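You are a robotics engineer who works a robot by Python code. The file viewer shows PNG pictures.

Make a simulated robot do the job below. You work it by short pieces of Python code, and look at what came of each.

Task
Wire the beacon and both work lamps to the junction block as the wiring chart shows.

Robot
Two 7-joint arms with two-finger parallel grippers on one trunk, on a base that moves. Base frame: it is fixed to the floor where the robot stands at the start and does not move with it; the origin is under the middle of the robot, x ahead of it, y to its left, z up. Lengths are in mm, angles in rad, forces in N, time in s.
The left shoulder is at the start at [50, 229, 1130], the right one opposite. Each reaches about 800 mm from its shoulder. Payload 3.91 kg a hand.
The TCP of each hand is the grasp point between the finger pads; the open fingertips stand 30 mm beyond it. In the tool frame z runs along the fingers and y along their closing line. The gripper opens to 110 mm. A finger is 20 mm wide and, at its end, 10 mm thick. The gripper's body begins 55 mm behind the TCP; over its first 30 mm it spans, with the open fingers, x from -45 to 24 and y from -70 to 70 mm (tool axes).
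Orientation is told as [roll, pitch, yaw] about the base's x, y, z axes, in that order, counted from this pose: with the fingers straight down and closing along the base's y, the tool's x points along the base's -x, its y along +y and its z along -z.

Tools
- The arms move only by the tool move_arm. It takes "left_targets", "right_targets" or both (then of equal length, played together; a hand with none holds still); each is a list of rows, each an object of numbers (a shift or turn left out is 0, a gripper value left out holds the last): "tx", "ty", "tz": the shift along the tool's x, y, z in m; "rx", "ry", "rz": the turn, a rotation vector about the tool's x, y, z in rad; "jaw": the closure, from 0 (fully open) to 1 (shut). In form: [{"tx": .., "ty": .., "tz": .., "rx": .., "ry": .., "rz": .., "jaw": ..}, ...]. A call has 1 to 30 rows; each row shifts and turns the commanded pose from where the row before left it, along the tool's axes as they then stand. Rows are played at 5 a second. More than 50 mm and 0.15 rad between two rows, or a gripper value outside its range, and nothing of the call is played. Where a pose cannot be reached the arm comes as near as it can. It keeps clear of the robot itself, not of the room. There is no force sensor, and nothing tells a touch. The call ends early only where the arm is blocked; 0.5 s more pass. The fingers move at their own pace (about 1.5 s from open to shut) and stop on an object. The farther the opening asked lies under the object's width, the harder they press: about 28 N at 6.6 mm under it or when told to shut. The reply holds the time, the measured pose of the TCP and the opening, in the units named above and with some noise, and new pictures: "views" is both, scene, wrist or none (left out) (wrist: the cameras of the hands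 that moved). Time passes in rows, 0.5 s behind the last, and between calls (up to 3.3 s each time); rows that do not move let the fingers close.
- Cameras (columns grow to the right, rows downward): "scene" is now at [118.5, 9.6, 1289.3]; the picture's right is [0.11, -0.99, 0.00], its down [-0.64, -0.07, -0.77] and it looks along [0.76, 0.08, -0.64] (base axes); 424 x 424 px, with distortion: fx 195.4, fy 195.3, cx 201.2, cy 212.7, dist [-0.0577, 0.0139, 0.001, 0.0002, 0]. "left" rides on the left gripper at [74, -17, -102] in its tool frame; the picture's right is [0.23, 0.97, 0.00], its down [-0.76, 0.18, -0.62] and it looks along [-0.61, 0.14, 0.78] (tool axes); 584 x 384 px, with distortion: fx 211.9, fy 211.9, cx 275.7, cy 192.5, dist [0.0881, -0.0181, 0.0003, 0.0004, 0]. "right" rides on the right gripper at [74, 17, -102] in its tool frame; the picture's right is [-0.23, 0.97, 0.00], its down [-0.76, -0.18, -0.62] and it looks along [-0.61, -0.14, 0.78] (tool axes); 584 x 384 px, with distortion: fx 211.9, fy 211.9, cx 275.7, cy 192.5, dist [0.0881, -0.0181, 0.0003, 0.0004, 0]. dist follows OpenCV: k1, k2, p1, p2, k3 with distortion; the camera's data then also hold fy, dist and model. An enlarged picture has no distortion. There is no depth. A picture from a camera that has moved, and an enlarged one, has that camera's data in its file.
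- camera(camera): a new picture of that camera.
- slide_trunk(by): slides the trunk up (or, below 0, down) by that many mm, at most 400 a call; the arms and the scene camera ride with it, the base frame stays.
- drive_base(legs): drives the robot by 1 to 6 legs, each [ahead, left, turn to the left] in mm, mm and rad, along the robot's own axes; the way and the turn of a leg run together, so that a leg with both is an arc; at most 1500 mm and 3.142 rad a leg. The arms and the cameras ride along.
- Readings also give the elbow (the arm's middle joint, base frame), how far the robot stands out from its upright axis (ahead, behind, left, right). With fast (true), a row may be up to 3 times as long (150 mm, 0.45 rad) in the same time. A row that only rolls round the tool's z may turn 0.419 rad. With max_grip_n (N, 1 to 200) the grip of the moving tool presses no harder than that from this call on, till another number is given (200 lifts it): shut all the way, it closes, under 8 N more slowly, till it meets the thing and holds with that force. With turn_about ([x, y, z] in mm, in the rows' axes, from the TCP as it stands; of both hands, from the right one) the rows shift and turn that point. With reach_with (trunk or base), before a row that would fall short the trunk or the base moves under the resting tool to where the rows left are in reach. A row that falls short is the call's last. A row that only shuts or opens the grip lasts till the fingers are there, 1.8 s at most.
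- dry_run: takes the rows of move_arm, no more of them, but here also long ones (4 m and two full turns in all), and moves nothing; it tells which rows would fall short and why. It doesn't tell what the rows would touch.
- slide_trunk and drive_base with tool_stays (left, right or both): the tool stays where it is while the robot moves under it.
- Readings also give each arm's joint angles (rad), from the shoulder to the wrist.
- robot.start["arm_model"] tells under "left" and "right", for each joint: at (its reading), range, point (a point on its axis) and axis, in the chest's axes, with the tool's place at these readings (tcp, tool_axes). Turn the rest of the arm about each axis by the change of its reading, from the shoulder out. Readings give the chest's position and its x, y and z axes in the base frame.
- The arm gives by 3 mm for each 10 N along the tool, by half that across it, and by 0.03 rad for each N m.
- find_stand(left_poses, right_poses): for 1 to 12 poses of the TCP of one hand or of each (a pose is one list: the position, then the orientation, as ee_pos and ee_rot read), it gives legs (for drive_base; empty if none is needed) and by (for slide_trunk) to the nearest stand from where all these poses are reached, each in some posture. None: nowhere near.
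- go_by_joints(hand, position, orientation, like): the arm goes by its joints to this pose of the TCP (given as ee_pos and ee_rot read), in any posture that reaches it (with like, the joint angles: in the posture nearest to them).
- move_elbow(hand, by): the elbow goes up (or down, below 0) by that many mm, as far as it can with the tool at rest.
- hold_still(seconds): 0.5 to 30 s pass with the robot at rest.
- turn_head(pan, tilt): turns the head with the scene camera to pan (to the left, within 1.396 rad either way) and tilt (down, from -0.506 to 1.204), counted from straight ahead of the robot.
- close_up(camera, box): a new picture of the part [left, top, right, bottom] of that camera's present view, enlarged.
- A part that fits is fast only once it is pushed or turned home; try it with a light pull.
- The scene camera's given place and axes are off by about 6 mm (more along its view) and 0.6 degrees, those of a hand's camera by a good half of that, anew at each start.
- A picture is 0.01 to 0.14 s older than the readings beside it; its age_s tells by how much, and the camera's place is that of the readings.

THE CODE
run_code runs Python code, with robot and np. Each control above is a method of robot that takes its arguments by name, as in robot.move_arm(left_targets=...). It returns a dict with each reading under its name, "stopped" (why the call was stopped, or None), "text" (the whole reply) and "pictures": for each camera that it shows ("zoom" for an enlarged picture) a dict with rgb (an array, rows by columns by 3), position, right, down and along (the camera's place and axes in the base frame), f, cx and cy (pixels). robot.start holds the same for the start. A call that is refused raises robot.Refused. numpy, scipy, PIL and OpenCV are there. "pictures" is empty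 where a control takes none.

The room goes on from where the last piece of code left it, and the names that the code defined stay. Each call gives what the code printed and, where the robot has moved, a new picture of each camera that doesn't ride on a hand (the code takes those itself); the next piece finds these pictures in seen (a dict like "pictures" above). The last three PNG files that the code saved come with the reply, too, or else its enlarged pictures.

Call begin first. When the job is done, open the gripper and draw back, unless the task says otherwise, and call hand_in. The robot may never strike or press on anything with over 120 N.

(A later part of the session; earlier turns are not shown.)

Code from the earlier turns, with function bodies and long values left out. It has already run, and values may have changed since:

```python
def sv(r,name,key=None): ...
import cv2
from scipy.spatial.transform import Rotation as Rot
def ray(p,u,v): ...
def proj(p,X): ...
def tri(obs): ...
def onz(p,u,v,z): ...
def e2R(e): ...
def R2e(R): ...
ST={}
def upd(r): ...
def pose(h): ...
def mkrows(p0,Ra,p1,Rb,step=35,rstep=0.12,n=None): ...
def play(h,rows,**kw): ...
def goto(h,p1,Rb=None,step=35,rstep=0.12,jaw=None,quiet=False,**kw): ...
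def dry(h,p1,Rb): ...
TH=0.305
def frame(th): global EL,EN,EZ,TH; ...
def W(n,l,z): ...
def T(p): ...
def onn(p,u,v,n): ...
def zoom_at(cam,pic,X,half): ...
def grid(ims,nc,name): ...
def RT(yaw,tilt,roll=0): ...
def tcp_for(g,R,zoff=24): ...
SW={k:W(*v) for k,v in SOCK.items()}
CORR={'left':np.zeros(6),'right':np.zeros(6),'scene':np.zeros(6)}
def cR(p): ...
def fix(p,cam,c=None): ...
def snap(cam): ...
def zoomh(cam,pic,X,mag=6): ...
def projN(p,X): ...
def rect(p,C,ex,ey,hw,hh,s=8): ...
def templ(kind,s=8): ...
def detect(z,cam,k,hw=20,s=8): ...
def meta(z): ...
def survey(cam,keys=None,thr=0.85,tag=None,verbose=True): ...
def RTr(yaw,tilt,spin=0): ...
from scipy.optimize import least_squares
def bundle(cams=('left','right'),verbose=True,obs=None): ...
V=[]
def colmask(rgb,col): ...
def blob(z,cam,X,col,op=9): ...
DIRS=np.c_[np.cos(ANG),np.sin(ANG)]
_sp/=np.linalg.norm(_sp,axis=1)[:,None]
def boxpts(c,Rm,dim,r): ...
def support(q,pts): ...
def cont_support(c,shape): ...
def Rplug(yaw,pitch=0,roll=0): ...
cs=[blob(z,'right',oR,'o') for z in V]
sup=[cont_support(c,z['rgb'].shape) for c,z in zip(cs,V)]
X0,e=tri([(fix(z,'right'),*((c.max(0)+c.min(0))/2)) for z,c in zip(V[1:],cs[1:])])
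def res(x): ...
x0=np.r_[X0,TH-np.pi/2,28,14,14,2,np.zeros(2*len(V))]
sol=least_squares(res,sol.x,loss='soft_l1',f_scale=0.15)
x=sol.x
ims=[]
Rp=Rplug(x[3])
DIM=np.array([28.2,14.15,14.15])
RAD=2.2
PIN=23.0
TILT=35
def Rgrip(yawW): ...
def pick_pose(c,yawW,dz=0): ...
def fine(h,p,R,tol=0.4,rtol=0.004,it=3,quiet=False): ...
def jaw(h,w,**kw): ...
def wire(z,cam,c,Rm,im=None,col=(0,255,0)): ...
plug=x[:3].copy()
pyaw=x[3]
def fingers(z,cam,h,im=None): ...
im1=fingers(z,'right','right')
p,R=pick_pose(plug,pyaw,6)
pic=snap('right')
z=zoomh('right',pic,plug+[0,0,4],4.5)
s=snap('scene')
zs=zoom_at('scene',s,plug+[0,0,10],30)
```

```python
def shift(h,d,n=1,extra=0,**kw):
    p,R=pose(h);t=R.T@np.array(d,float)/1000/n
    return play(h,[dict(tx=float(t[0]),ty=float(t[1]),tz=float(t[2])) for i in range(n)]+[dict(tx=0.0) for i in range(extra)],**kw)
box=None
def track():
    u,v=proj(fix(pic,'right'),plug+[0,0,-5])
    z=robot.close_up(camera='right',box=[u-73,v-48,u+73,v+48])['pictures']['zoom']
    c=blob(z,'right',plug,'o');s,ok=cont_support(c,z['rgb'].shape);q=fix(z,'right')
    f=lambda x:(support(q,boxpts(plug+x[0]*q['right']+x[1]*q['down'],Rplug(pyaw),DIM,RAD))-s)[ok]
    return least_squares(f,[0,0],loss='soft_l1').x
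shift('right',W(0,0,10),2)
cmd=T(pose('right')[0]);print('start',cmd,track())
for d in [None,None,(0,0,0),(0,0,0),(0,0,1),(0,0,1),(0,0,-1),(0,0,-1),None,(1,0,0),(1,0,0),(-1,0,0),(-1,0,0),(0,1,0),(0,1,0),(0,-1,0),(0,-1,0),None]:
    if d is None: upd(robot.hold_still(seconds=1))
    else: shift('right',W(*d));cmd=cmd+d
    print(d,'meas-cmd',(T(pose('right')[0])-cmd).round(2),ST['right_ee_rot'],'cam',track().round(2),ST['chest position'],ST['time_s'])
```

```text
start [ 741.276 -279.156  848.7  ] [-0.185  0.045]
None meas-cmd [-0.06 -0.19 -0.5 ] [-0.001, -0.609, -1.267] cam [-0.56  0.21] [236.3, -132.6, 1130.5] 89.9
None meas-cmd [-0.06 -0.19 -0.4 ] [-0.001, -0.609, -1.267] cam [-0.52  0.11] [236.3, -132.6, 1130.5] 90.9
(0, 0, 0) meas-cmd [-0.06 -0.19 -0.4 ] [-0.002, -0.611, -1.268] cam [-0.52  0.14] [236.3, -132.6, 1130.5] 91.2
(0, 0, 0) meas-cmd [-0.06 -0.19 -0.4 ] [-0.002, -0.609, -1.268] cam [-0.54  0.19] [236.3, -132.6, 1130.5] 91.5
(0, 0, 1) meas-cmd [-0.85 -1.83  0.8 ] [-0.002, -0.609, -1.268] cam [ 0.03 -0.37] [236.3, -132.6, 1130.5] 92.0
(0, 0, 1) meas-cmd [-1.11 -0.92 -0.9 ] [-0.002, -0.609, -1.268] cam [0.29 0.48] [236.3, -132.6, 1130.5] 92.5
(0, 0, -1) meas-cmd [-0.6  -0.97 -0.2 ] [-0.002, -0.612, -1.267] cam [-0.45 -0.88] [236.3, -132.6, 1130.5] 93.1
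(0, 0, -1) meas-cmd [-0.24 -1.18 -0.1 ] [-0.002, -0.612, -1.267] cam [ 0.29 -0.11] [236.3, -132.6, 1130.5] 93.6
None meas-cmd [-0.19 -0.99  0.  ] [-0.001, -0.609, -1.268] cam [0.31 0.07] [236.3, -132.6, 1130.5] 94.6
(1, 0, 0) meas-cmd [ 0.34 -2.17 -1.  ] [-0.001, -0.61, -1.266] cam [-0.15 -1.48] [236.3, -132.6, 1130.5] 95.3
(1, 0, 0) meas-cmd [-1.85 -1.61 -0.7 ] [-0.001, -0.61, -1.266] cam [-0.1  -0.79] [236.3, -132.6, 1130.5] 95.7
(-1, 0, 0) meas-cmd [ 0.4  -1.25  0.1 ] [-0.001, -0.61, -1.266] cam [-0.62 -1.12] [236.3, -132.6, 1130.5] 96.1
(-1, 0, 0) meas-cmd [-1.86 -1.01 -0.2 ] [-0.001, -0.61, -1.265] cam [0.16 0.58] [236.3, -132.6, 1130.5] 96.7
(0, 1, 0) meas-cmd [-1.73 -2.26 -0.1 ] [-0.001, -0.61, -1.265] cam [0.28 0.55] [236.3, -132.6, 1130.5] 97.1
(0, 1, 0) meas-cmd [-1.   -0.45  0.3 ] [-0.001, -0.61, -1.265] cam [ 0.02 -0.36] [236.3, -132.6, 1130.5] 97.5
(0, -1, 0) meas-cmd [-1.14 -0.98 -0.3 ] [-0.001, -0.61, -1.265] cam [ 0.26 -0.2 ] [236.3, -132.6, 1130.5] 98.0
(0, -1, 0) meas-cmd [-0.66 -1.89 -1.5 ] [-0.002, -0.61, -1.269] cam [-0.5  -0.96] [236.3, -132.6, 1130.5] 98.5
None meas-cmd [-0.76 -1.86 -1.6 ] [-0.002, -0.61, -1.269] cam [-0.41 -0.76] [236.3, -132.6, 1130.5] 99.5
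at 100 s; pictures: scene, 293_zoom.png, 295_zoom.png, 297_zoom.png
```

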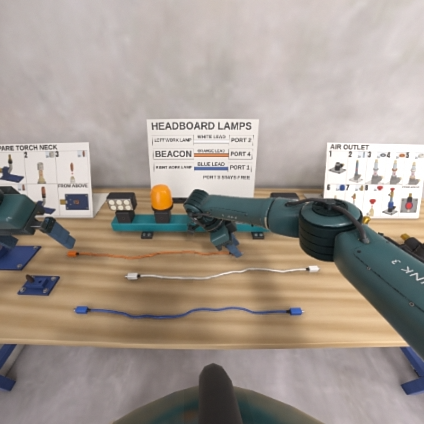

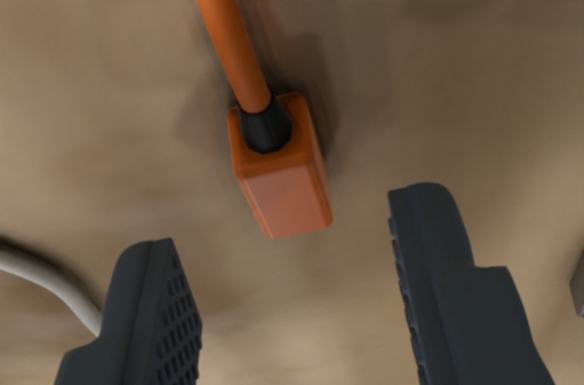

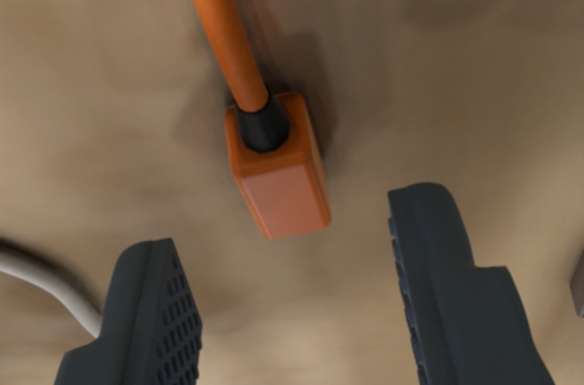

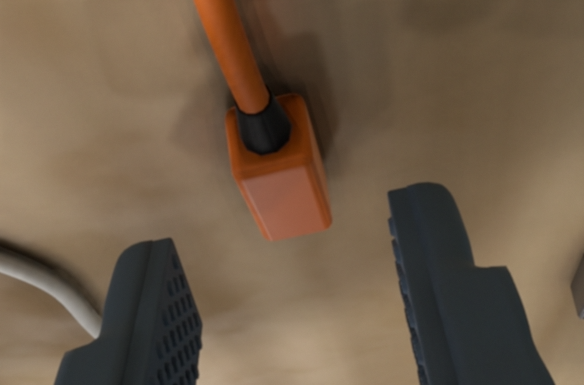

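```python
ref=snap('right')
def track2(off):
    u,v=proj(fix(pic,'right'),plug+[0,0,-5])
    z=robot.close_up(camera='right',box=[u-73,v-48,u+73,v+48])['pictures']['zoom']
    c=blob(z,'right',plug,'o');s,ok=cont_support(c,z['rgb'].shape)
    out=[]
    for use in (0,1):
        zz=dict(z)
        if use==0:
            for k in('right','down','along'): zz[k]=ref[k]
            zz['position']=ref['position']+off
        q=fix(zz,'right')
        f=lambda x:(support(q,boxpts(plug+x[0]*q['right']+x[1]*q['down'],Rplug(pyaw),DIM,RAD))-s)[ok]
        out.append(least_squares(f,[0,0],loss='soft_l1').x.round(2))
    return out
off=np.zeros(3);print(track2(off))
for d in [(0,0,1),(0,0,1),(0,0,.5),(0,0,-.5),(0,0,-1),(0,0,-1),(1,0,0),(1,0,0),(.5,0,0),(-.5,0,0),(-1,0,0),(-1,0,0),(0,3,0),(0,-3,0),(0,0,5),(0,0,-5)]:
    shift('right',W(*d),extra=2);off=off+W(*d)
    print(d,'cam vs cmd, vs reading',track2(off))
grid([pic],1,'a.png')
```

```text
[array([-0.44, -0.72]), array([-0.44, -0.72])]
(0, 0, 1) cam vs cmd, vs reading [array([-0.44, -0.86]), array([0.  , 0.44])]
(0, 0, 1) cam vs cmd, vs reading [array([ 0.36, -0.88]), array([-1.13, -1.16])]
(0, 0, 0.5) cam vs cmd, vs reading [array([ 0.32, -1.34]), array([0.1 , 0.21])]
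(0, 0, -0.5) cam vs cmd, vs reading [array([ 0.38, -1.12]), array([0.72, 0.07])]
(0, 0, -1) cam vs cmd, vs reading [array([ 0.47, -1.03]), array([0.01, 0.88])]
(0, 0, -1) cam vs cmd, vs reading [array([ 0.5 , -0.97]), array([-0.28,  0.04])]
(1, 0, 0) cam vs cmd, vs reading [array([-0.5 , -0.79]), array([-1.  , -0.15])]
(1, 0, 0) cam vs cmd, vs reading [array([-0.59, -1.54]), array([-1.32, -0.95])]
(0.5, 0, 0) cam vs cmd, vs reading [array([-0.81, -0.84]), array([-1.34,  0.63])]
(-0.5, 0, 0) cam vs cmd, vs reading [array([-0.65, -0.17]), array([-1.36, -0.32])]
(-1, 0, 0) cam vs cmd, vs reading [array([-0.82, -1.04]), array([ 0.49, -0.42])]
(-1, 0, 0) cam vs cmd, vs reading [array([-0.75, -1.01]), array([-0.57,  0.06])]
(0, 3, 0) cam vs cmd, vs reading [array([-0.92, -1.29]), array([-0.16, -0.7 ])]
(0, -3, 0) cam vs cmd, vs reading [array([-0.56, -0.99]), array([-0.05, -0.97])]
(0, 0, 5) cam vs cmd, vs reading [array([-0.65, -0.25]), array([-0.65, -0.75])]
(0, 0, -5) cam vs cmd, vs reading [array([-0.62, -1.09]), array([ 1.09, -0.61])]
at 111 s; pictures: scene, a.png
```

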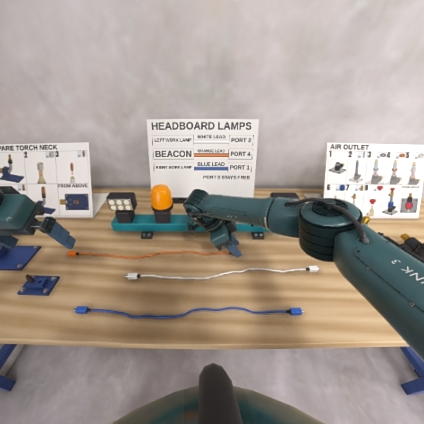

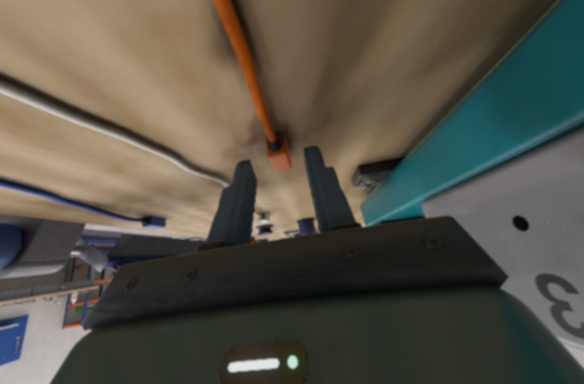

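```python
EST={h:list(pose(h)) for h in('left','right')}
def est(h): return EST[h][0].copy(),EST[h][1].copy()
def play(h,rows,gain=None,**kw):
    r=None
    for i in range(0,len(rows),30):
        ch=rows[i:i+30]
        r=upd(robot.move_arm(**{h+'_targets':ch},**kw))
        p,R=est(h);L=0
        for w in ch:
            t=np.array([w.get('tx',0),w.get('ty',0),w.get('tz',0)])*1000;rv=np.array([w.get('rx',0),w.get('ry',0),w.get('rz',0)])
            p=p+R@t;R=R@Rot.from_rotvec(rv).as_matrix();L+=np.linalg.norm(t)+200*np.linalg.norm(rv)
        q,Rq=pose(h)
        g=gain if gain is not None else (0 if L==0 else min(0.8,0.25+L/250))
        if r.get('stopped') or np.linalg.norm(q-p)>6: g=1;print('pose off by',T(q-p),r.get('stopped'))
        EST[h]=[p+g*(q-p),R@Rot.from_rotvec(g*Rot.from_matrix(R.T@Rq).as_rotvec()).as_matrix()]
        if r.get('stopped'): break
    return r
def goto(h,p1,Rb=None,step=35,rstep=0.12,quiet=False,extra=1,**kw):
    p0,Ra=est(h)
    if Rb is None: Rb=Ra
    rows=mkrows(p0,Ra,p1,Rb,step,rstep)+[dict(tx=0.0) for i in range(extra)]
    r=play(h,rows,**kw)
    p,R=pose(h)
    if not quiet: print(h,'at',T(p).round(1),'err',T(p-np.array(p1)).round(1),'rot',np.degrees(T(Rot.from_matrix(R@Rb.T).as_rotvec())).round(2),'w',ST[h+'_gripper_width'])
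    return r
def shift(h,d,n=1,extra=2,**kw):
    p,R=est(h);t=R.T@np.array(d,float)/1000/n
    return play(h,[dict(tx=float(t[0]),ty=float(t[1]),tz=float(t[2])) for i in range(n)]+[dict(tx=0.0) for i in range(extra)],**kw)
YOFF={'right':-2.6,'left':0.0}
p,R=pick_pose(plug,pyaw,8);p=p+R[:,1]*1.9
goto('right',p,R,step=5)
goto('right',p-[0,0,4],R,step=3)
goto('right',p-[0,0,8],R,step=2)
pic=snap('right');z=zoomh('right',pic,plug+[0,0,2],4.5)
s=snap('scene');zs=zoom_at('scene',s,plug+[0,0,10],30)
grid([fingers(z,'right','right',wire(z,'right',plug,Rplug(pyaw))),zs],2,'a.png')
```

```text
right at [ 740.9 -278.5  839.4] err [-1.   1.1 -0.9] rot [-0.01  0.09 -0.05] w 36.5
right at [ 741.5 -280.9  835.4] err [-0.5 -1.3 -0.9] rot [-0.01  0.09 -0.05] w 36.5
right at [ 742.5 -280.4  833.4] err [ 0.5 -0.8  1.1] rot [-0.01  0.09 -0.05] w 36.5
at 113 s; pictures: scene, a.png
```

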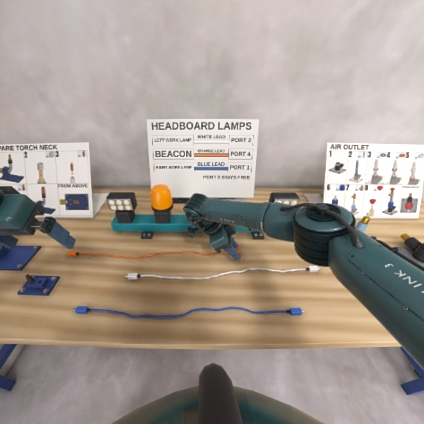

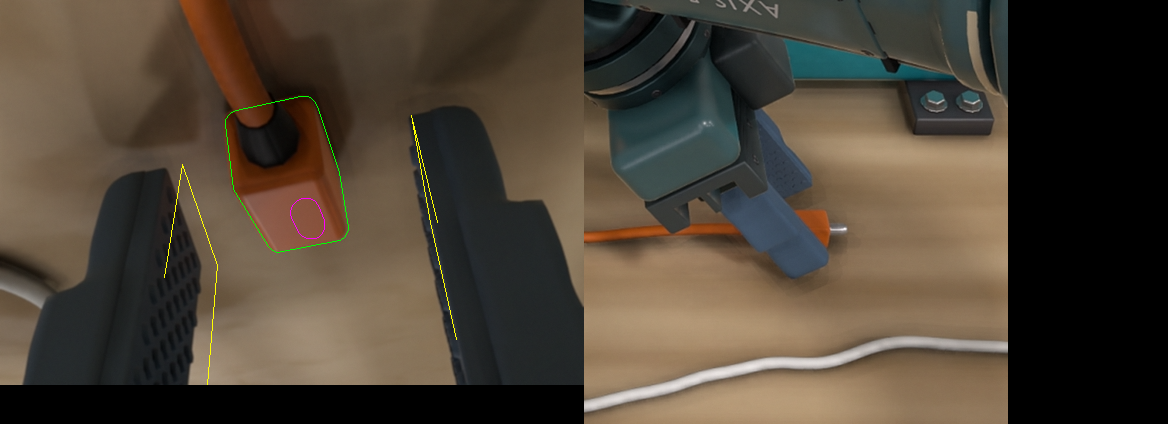

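```python
jaw('right',22);jaw('right',0)
pic=snap('right');z1_=zoomh('right',pic,plug+[0,0,2],4.5)
p,R=est('right');print('plug in tool',R.T@(plug-p))
goto('right',p+[0,0,30],R,step=8)
pic=snap('right');z=zoomh('right',pic,plug+[0,0,32],4.5)
s=snap('scene');zs=zoom_at('scene',s,plug+[0,0,35],30)
grid([z1_,wire(z,'right',plug+[0,0,30],Rplug(pyaw)),zs],3,'a.png')
```

```text
right width 22.5
right width 12.8
plug in tool [ 2.28  -2.018 29.891]
right at [ 743.  -280.5  862.4] err [ 0.9 -0.7 -0.2] rot [-0.01  0.07 -0.04] w 12.7
at 116 s; pictures: scene, a.png
```

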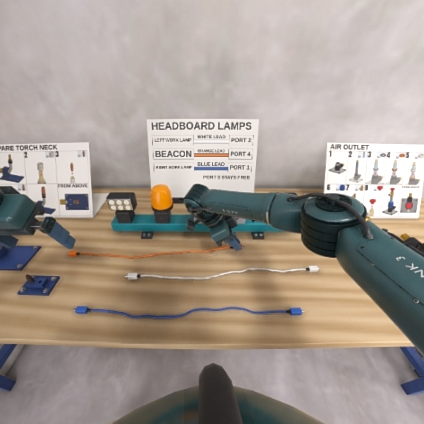

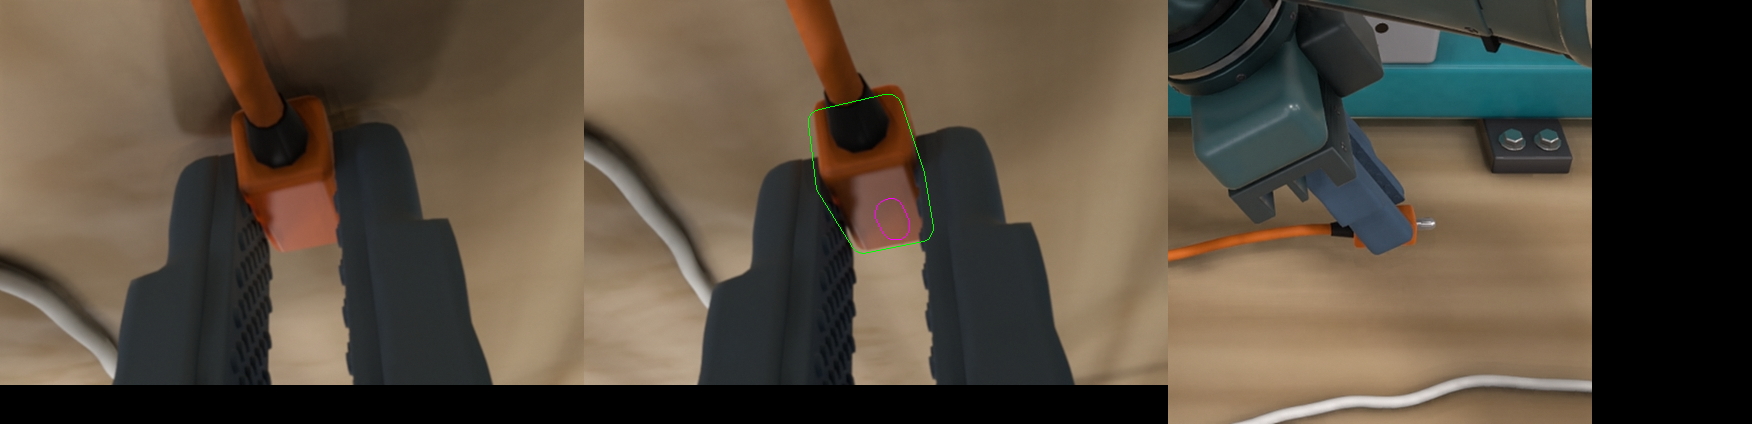

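```python
p,R=est('right')
HOLD={'right':dict(c=R.T@(plug+[0,0,30]-p),R=R.T@Rplug(pyaw),col='o')}
print(HOLD)
def ins_pose(h,k,gap,dl=0,dz=0,dpitch=0):
    Rp=Rplug(TH,-np.radians(dpitch));R=Rp@HOLD[h]['R'].T
    tip=SW[k]-EN*gap+EL*dl+EZ*dz
    c=tip-Rp[:,0]*PIN
    return c-R@HOLD[h]['c'],R
goto('right',p+[0,0,35],R,step=15)
p1,R1=ins_pose('right','p4',70)
goto('right',p1,R1,step=10,rstep=0.08)
p1,R1=ins_pose('right','p4',30)
goto('right',p1,R1,step=10)
dry('left',W(735,-140,905),RT(-60,35))
```

```text
{'right': {'c': array([ 2.443, -2.327, 29.693]), 'R': array([[-0.819, -0.   , -0.574],
       [ 0.001,  1.   , -0.001],
       [ 0.574, -0.001, -0.819]]), 'col': 'o'}}
right at [ 742.1 -279.5  897.4] err [-0.3  0.6 -0.1] rot [-0.   -0.   -0.05] w 12.7
right at [ 726.3 -300.7  901.1] err [-0.3  0.6  0.6] rot [-0.09 -0.23  0.37] w 12.7
right at [ 765.8 -301.3  901.1] err [-0.8 -0.1  0.6] rot [ 0.43 -0.06 -0.25] w 12.7
every row is in reach
at 123 s; pictures: scene
```

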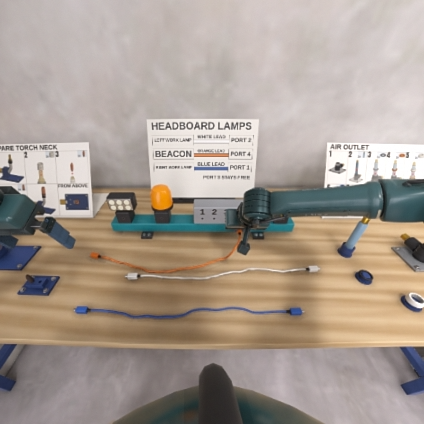

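```python
goto('left',W(660,-60,980),RT(-60,35))
goto('left',W(735,-150,905),RT(-60,35),step=25,extra=3)
def held(h):
    p,R=pose(h);return p+R@HOLD[h]['c'],R@HOLD[h]['R']
c,Rm=held('right')
pl=snap('left');zl=zoomh('left',pl,c+Rm[:,0]*25,5)
pr=snap('right');zr=zoomh('right',pr,c+Rm[:,0]*10,5)
grid([pl,pr,wire(zl,'left',c,Rm),wire(zr,'right',c,Rm)],2,'a.png')
```

```text
left at [658.4 -62.3 981.5] err [-1.6 -2.3  1.5] rot [-0.25  0.18 -0.09] w 110.2
left at [ 738.6 -151.8  902.4] err [ 3.6 -1.8 -2.6] rot [ 0.36 -0.17 -0.01] w 110.2
at 128 s; pictures: scene, a.png
```

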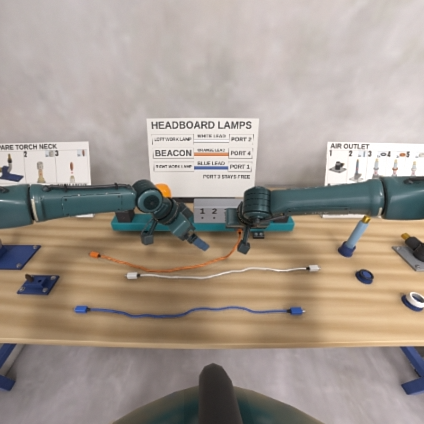

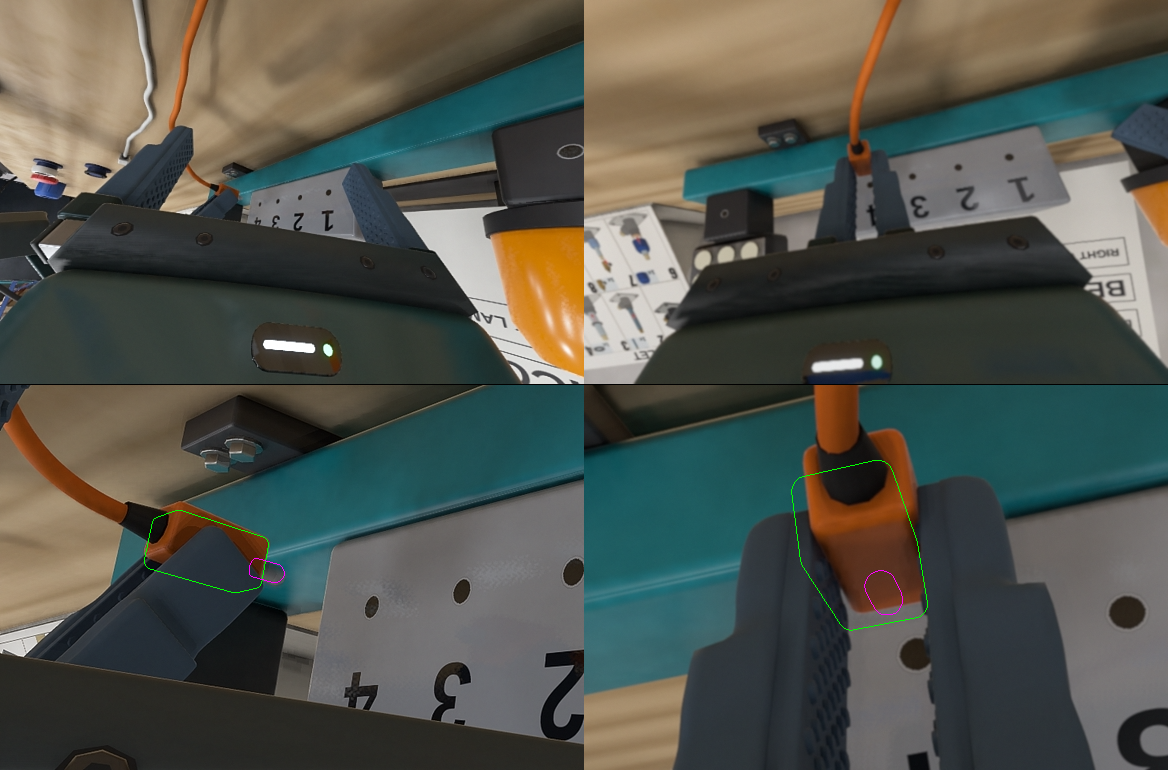

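```python
def virt(z,cam,X,hw=35,hh=25,s=10):
    q=fix(z,cam);a=np.array(X)-q['position'];D=np.linalg.norm(a);a/=D
    rt=np.cross(a,EZ);rt/=np.linalg.norm(rt);dn=np.cross(a,rt)
    im=rect(q,np.array(X,float),rt,dn,hw,hh,s)
    # a picture that is already corrected
    return dict(rgb=im,position=q['position'],right=rt,down=dn,along=a,f=D*s,cx=hw*s-0.5,cy=hh*s-0.5)
CORR['none']=np.zeros(6)
def bright(im,g=0.7): return (255*(im/255.)**g).astype(np.uint8)
zl=zoomh('left',pl,c+Rm[:,0]*10,6)
vl=virt(zl,'left',c+Rm[:,0]*5,40,30);vr=virt(zr,'right',c,25,20,15)
grid([bright(vl['rgb']),bright(vr['rgb'])],2,'a.png')
```

```text
at 128 s; pictures: a.png
```

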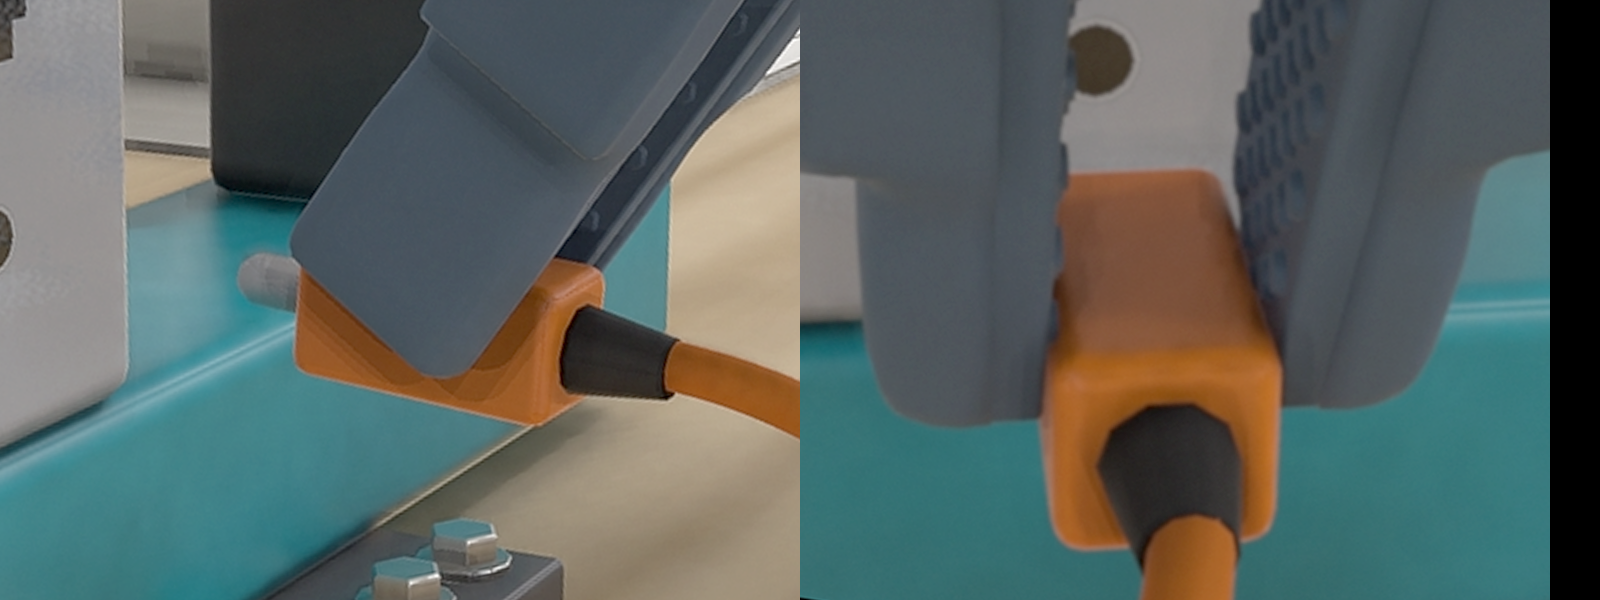

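```python
def anchor(z,cam,keys,thr=0.8,hw=10):
    # corrected picture, shifted so that the sockets seen in it fall where they are known to be
    q=fix(z,cam);offs=[]
    for k in keys:
        uv,sc,X,im=detect(z,cam,k,hw=hw)
        if sc>thr:
            o,d=ray(q,*uv);e=SW[k]-o;offs.append(e-d*(e@d))
        print('  anchor',cam,k,'%.2f'%sc,T(X-SW[k]).round(2))
    if offs: q['position']=q['position']+offs[0] if len(offs)==1 else q['position']+np.mean(offs,0)
    return q
def fitplug(qs,col,c0,Rm0,tips=(),prior=(3,3,3,.02,.3,.03),show='a.png',ops=None):
    cs=[blob(q,'none',c0,col,op=(ops or [7]*9)[j]) for j,q in enumerate(qs)];sup=[cont_support(c,q['rgb'].shape) for c,q in zip(cs,qs)]
    def mk(x): return c0+Rm0@x[:3],Rm0@Rot.from_rotvec(x[3:6]).as_matrix()
    def res(x,fs):
        c,Rm=mk(x);out=[]
        for q,(s,ok) in zip(qs,sup):
            d=(c-q['position'])@q['along'];e=((support(q,boxpts(c,Rm,DIM,RAD))-s)*d/q['f'])[ok]
            out+=list(np.where(e>0,fs*np.sqrt(np.log1p((e/fs)**2)),e))
        for q,u,v in tips:
            X=c+Rm[:,0]*(PIN-2.5);d=(X-q['position'])@q['along'];out+=list((proj(q,X)-[u,v])*d/q['f']*3)
        return np.r_[out,x/np.array(prior)*0.2]
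    x=np.zeros(6)
    for fs in(2,0.6,0.25): x=least_squares(res,x,args=(fs,),x_scale=[1,1,1,.05,.05,.05],diff_step=None).x
    c,Rm=mk(x)
    ims=[]
    for q,cc in zip(qs,cs):
        im=bright(q['rgb']);cv2.polylines(im,[cc.astype(np.int32)],True,(0,255,255),1);ims.append(wire(q,'none',c,Rm,im))
    if show: grid(ims,len(ims),show)
    return c,Rm
def report(c,Rm,k):
    tip=c+Rm[:,0]*PIN;a=T(Rm[:,0])
    print('tip-socket (n,l,z)',T(tip-SW[k]).round(2),'yaw %.1f pitch-up %.1f roll %.1f'%(np.degrees(np.arctan2(a[1],a[0])),np.degrees(np.arcsin(a[2])),np.degrees(np.arcsin(Rm[2,1]))))
    return T(tip-SW[k])
ql=anchor(zl,'left',['p4','p3']);qr=anchor(zr,'right',['p4','p3'],thr=0.75)
vl=virt(ql,'none',c+Rm[:,0]*10,45,30);vr=virt(qr,'none',c,25,20,15)
c2,Rm2=fitplug([vl,vr],'o',c,Rm);report(c2,Rm2,'p4')
```

```text
anchor left p4 0.96 [-0.   -0.46  1.34]
  anchor left p3 0.97 [ 0.   -0.87  1.09]
  anchor right p4 0.66 [-0.    0.09 -0.71]
  anchor right p3 0.99 [ 0.    0.82 -0.8 ]
tip-socket (n,l,z) [-31.07  -0.49  -0.67] yaw -3.4 pitch-up 4.2 roll 0.6
at 128 s; pictures: a.png
```

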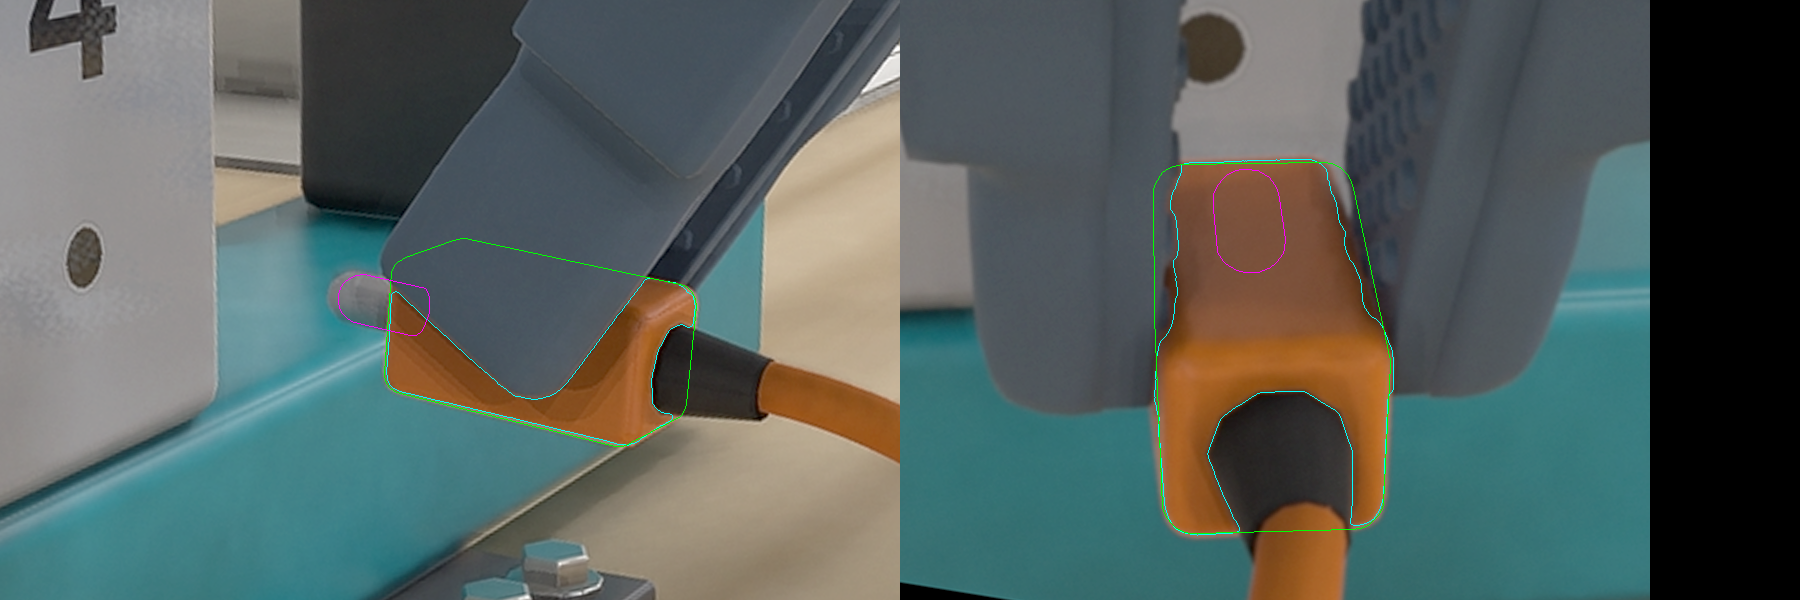

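```python
c2,Rm2=fitplug([vl,vr],'o',c,Rm,tips=[(vl,352,295)],prior=(3,3,3,.002,.3,.001),show='a.png');report(c2,Rm2,'p4')
def sethold(h,c,Rm):
    p,R=est(h);HOLD[h]['c']=R.T@(c-p);HOLD[h]['R']=R.T@Rm;print('hold',HOLD[h]['c'],np.degrees(np.arctan2(-HOLD[h]['R'][0,0],HOLD[h]['R'][2,0])).round(1))
def held(h):
    p,R=est(h);return p+R@HOLD[h]['c'],R@HOLD[h]['R']
sethold('right',c2,Rm2)
p1,R1=ins_pose('right','p4',8);goto('right',p1,R1,step=5,rstep=0.02,extra=3)
def look(h,k,keys_o,keys_h):
    o='left' if h=='right' else 'right'
    c,Rm=held(h)
    zo=zoomh(o,snap(o),c+Rm[:,0]*15,6);zh=zoomh(h,snap(h),c+Rm[:,0]*15,4)
    qo=anchor(zo,o,keys_o);qh=anchor(zh,h,keys_h,thr=0.75)
    return virt(qo,'none',c+Rm[:,0]*8,35,22,12),virt(qh,'none',c+[0,0,2],22,22,12),c,Rm
vl,vr,c,Rm=look('right','p4',['p4','p3'],['p4','p3'])
c2,Rm2=fitplug([vl,vr],'o',c,Rm,prior=(3,3,3,.002,.3,.001),show='b.png');report(c2,Rm2,'p4')
```

```text
tip-socket (n,l,z) [-31.05   1.3    0.09] yaw -0.3 pitch-up 5.5 roll 0.4
hold [ 4.318 -0.929 31.289] 60.5
right at [ 791.3 -303.   903.4] err [-0.7 -0.4 -0.7] rot [0.07 0.04 0.07] w 12.7
  anchor left p4 0.88 [ 0.   -0.47  1.38]
  anchor left p3 0.96 [ 0.   -0.86  1.13]
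  anchor right p4 0.86 [-0.   -0.72 -0.32]
  anchor right p3 0.98 [ 0.   -0.12 -0.45]
tip-socket (n,l,z) [-7.41 -0.03 -1.87] yaw 0.0 pitch-up -2.0 roll 0.1
at 130 s; pictures: scene, a.png, b.png
```

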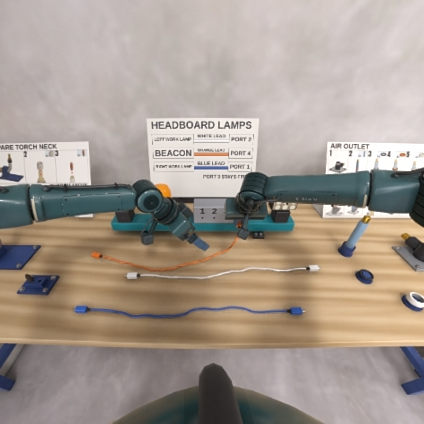

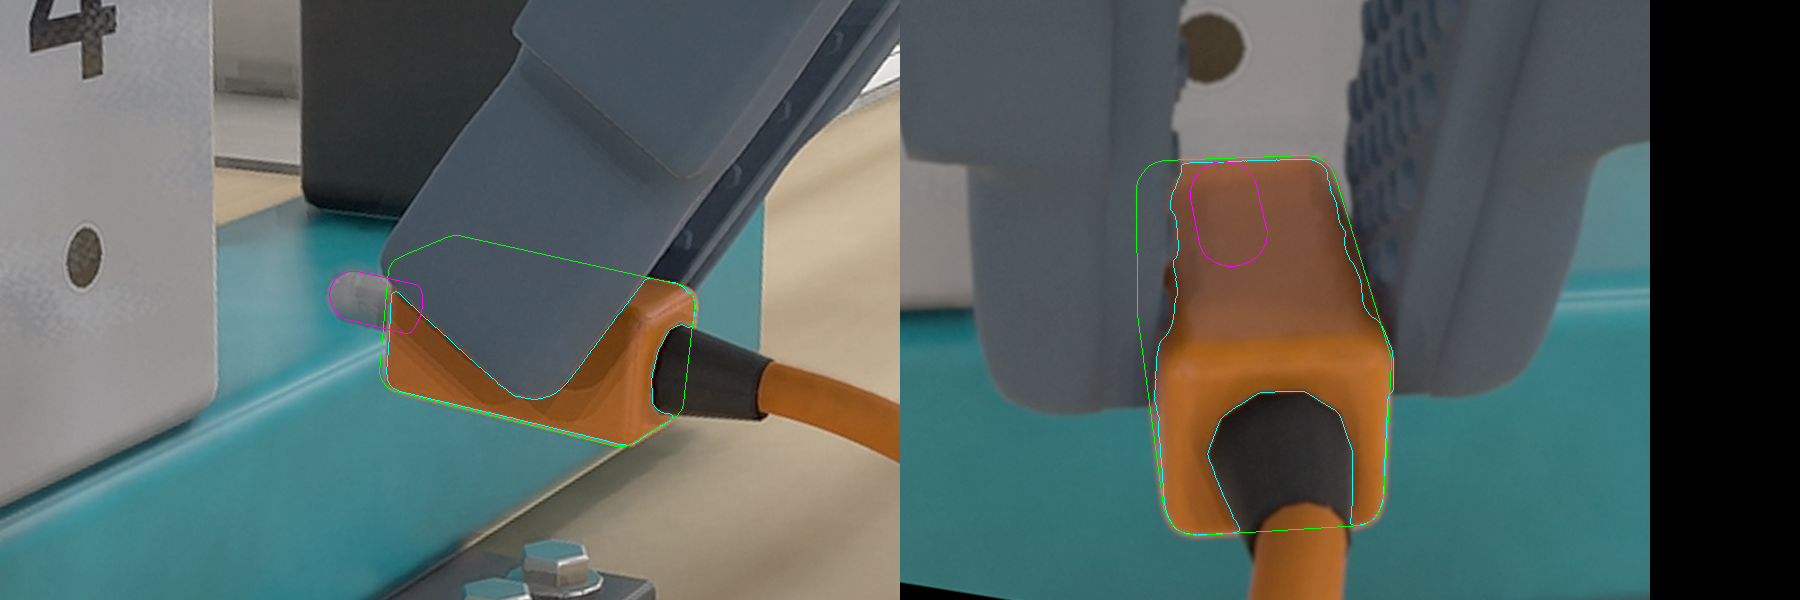

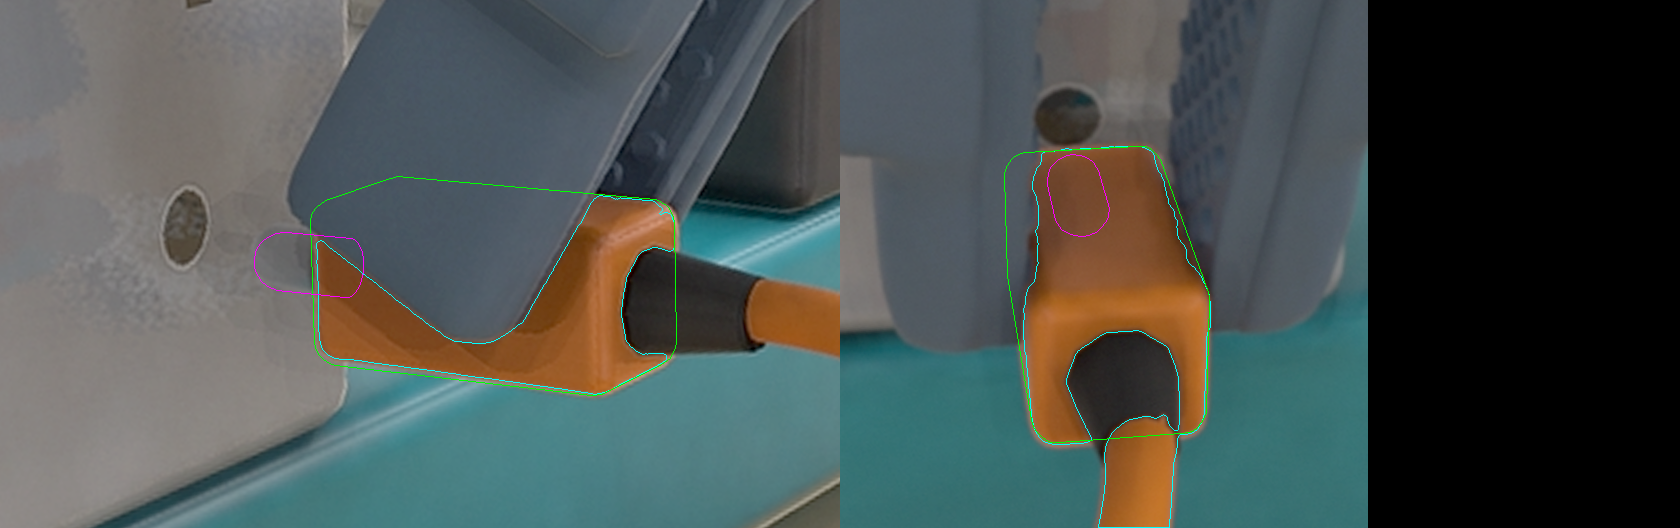

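```python
def hullmask(q,c,Rm,grow):
    u,v=projN(q,boxpts(c,Rm,DIM+2*grow,RAD+grow));m=np.zeros(q['rgb'].shape[:2],np.uint8)
    cv2.fillPoly(m,[cv2.convexHull(np.c_[u,v].astype(np.int32))],1);return m
def cablemask(q,c,Rm):
    # relief and first stretch of the cable
    pts=np.vstack([c-Rm[:,0]*20+4.2*_sp,c-Rm[:,0]*60+np.array([0,0,-8])+12*_sp]);u,v=projN(q,pts);m=np.zeros(q['rgb'].shape[:2],np.uint8)
    cv2.fillPoly(m,[cv2.convexHull(np.c_[u,v].astype(np.int32))],1);return m
def fitplug(qs,col,c0,Rm0,tips=(),prior=(3,3,3,.002,.3,.001),show='a.png',op=7,grow=3.0):
    def mk(x): return c0+Rm0@x[:3],Rm0@Rot.from_rotvec(x[3:6]).as_matrix()
    def res(x,fs):
        c,Rm=mk(x);out=[]
        for q,(s,ok) in zip(qs,sup):
            d=(c-q['position'])@q['along'];e=((support(q,boxpts(c,Rm,DIM,RAD))-s)*d/q['f'])[ok]
            out+=list(np.where(e>0,fs*np.sqrt(np.log1p((e/fs)**2)),-2*fs*np.sqrt(np.log1p((e/fs/2)**2))))
        for q,u,v in tips:
            X=c+Rm[:,0]*(PIN-2.5);d=(X-q['position'])@q['along'];out+=list((proj(q,X)-[u,v])*d/q['f']*3)
        return np.r_[out,x/np.array(prior)*0.2]
    x=np.zeros(6)
    for fs,g in((2,grow),(0.6,grow*0.6),(0.25,1.2)):
        c,Rm=mk(x);cs=[];sup=[]
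        for q in qs:
            m=colmask(q['rgb'],col)&hullmask(q,c,Rm,g)&(1-cablemask(q,c,Rm))
            m=cv2.morphologyEx(m,cv2.MORPH_OPEN,cv2.getStructuringElement(cv2.MORPH_ELLIPSE,(op,op)))
            cc=[k for k in cv2.findContours(m,cv2.RETR_EXTERNAL,cv2.CHAIN_APPROX_NONE)[0] if cv2.contourArea(k)>300]
            cs.append(cc);sup.append(cont_support(np.vstack(cc)[:,0,:].astype(float),m.shape))
        x=least_squares(res,x,args=(fs,),x_scale=[1,1,1,.05,.05,.05]).x
    c,Rm=mk(x);ims=[]
    for q,cc in zip(qs,cs):
        im=bright(q['rgb']);cv2.polylines(im,cc,True,(0,255,255),1);ims.append(wire(q,'none',c,Rm,im))
    if show: grid(ims,len(ims),show)
    return c,Rm
c2,Rm2=fitplug([vl,vr],'o',c,Rm,show='b.png');report(c2,Rm2,'p4')
```

```text
tip-socket (n,l,z) [-7.48  0.08 -1.74] yaw 0.0 pitch-up -1.8 roll 0.0
at 130 s; pictures: b.png
```

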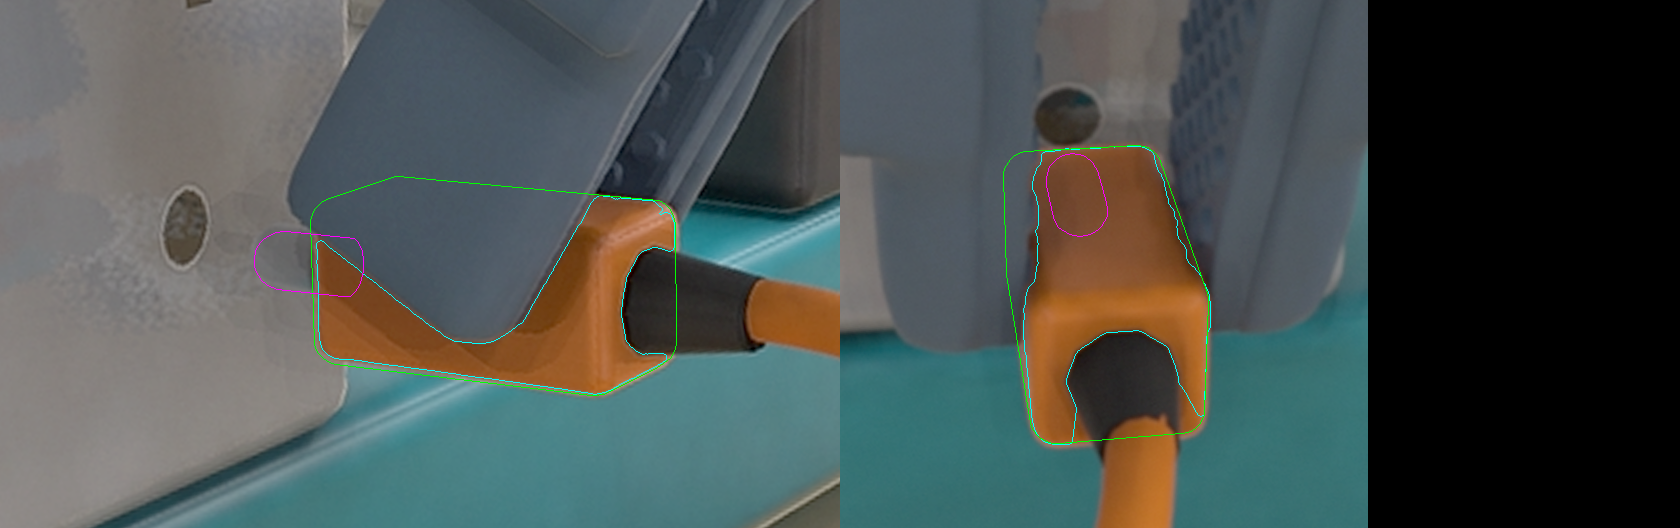

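```python
_cm=colmask
def colmask(rgb,col):
    return cv2.dilate(_cm(rgb,col),cv2.getStructuringElement(cv2.MORPH_ELLIPSE,(7,7)))
c2,Rm2=fitplug([vl,vr],'o',c,Rm,tips=[(vl,284,258)],show=None);report(c2,Rm2,'p4')
sethold('right',c2,Rm2)
p1,R1=ins_pose('right','p4',3);goto('right',p1,R1,step=2,rstep=0.01,extra=3,gain=0)
vl,vr,c,Rm=look('right','p4',['p4','p3'],['p4','p3'])
c2,Rm2=fitplug([vl,vr],'o',c,Rm,show='b.png');report(c2,Rm2,'p4')
grid([bright(vl['rgb'],0.6),bright(vr['rgb'])],2,'a.png')
```

```text
tip-socket (n,l,z) [-7.62 -0.   -1.41] yaw 0.0 pitch-up -0.9 roll 0.0
hold [ 4.056 -0.787 32.255] 59.6
right at [ 796.3 -304.2  904.1] err [ 0.5 -1.5 -0.5] rot [ 0.01 -0.06 -0.06] w 12.7
  anchor left p4 0.85 [-0.   -0.47  1.37]
  anchor left p3 0.96 [-0.   -0.84  1.13]
  anchor right p4 0.46 [ 0.   -0.61  2.31]
  anchor right p3 0.98 [ 0.   -0.78  0.43]
tip-socket (n,l,z) [-3.56 -0.03  0.47] yaw -0.0 pitch-up 0.0 roll 0.0
at 131 s; pictures: scene, b.png, a.png
```

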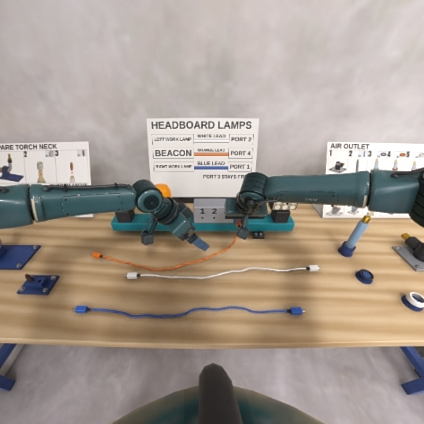

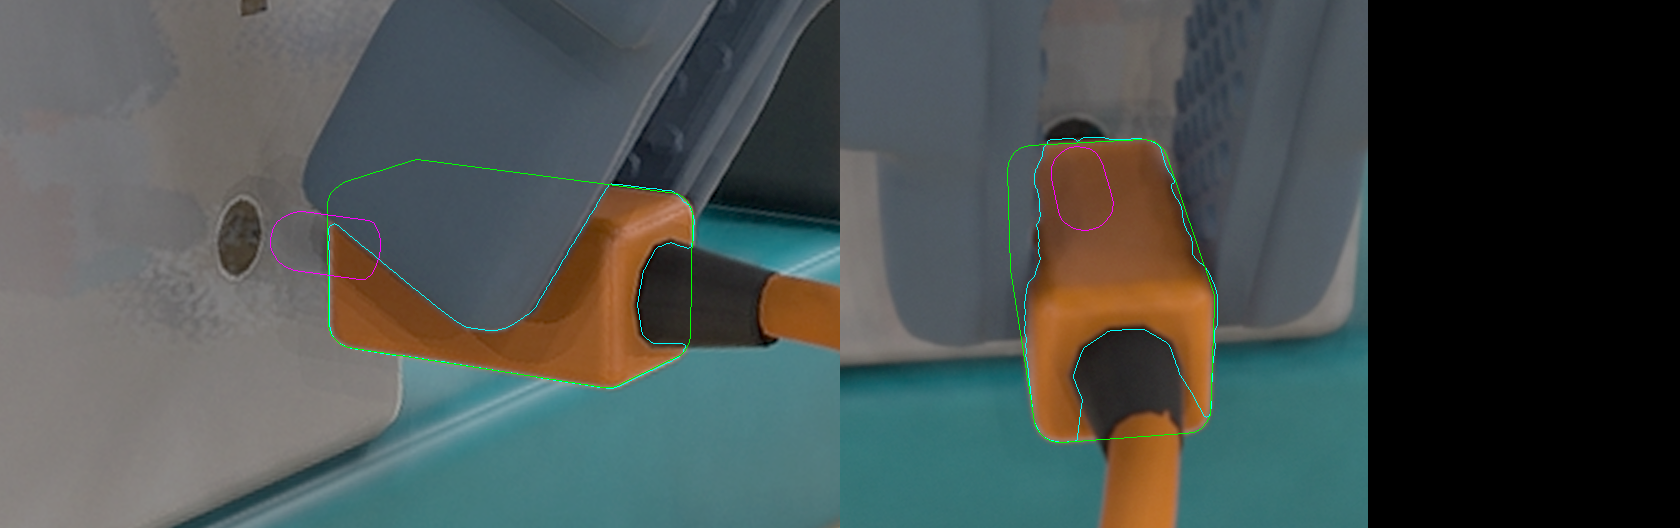

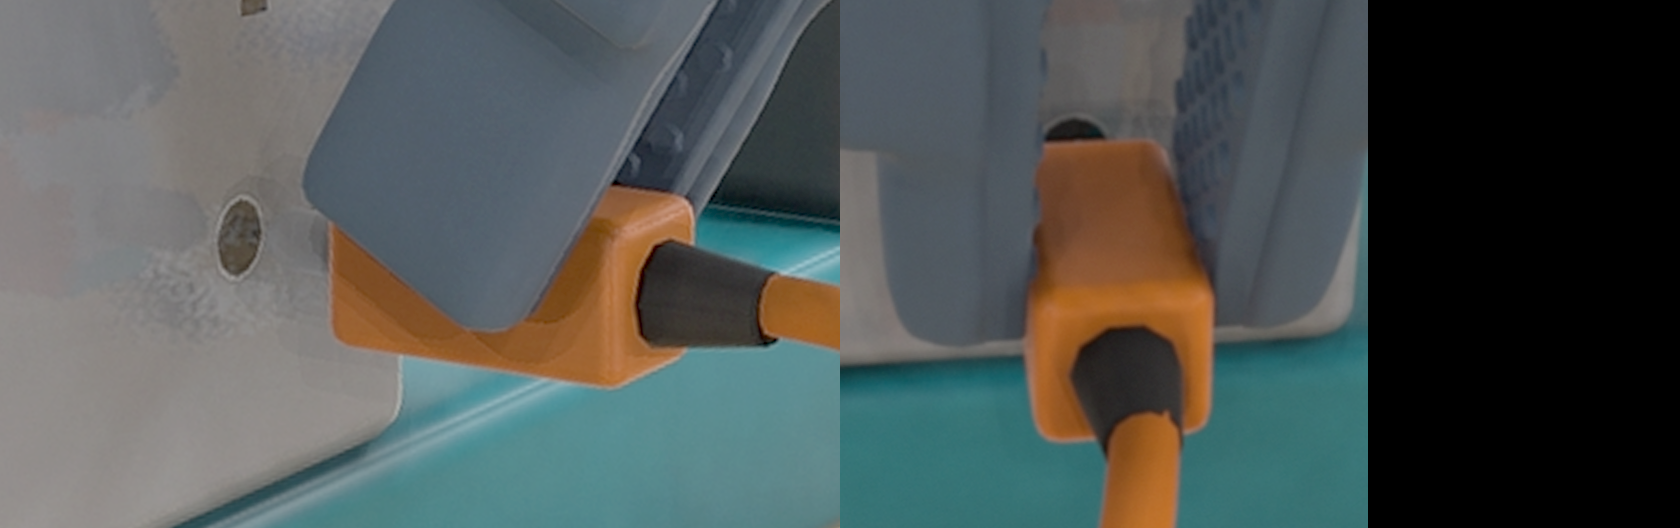

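```python
for k,l in (('p1',-183.8),('p2',-223.85),('p3',-263.9),('p4',-303.9)): SW[k]=W(835.25,l,874.85)
sethold('right',c2,Rm2)
shift('right',W(1,-0.3,-0.4),1,extra=1,gain=0)
shift('right',W(7,0,0),5,gain=0)
def chk(h,k,ko,kh,show='b.png'):
    global vl,vr
    vl,vr,c,Rm=look(h,k,ko,kh)
    c2,Rm2=fitplug([vl,vr],HOLD[h]['col'],c,Rm,show=None);e=report(c2,Rm2,k)
    print('commanded tip',T(c+Rm[:,0]*PIN-SW[k]).round(2),'reading-est',T(pose(h)[0]-est(h)[0]).round(1),'w',ST[h+'_gripper_width'])
    grid([bright(vl['rgb'],0.6),bright(vr['rgb']),wire(vl,'none',c2,Rm2,bright(vl['rgb'])),wire(vr,'none',c2,Rm2,bright(vr['rgb']))],2,show)
    return c2,Rm2,e
c2,Rm2,e=chk('right','p4',['p3'],['p3'])
```

```text
hold [ 4.3   -0.815 31.573] 59.6
  anchor left p3 0.96 [-0.   -0.87  1.08]
  anchor right p3 0.99 [-0.   -0.61 -0.91]
tip-socket (n,l,z) [ 2.62 -0.17 -0.15] yaw -0.0 pitch-up -0.3 roll 0.0
commanded tip [ 3.83 -0.03 -0.01] reading-est [-1.6 -0.5  0.4] w 12.7
at 133 s; pictures: scene, b.png
```

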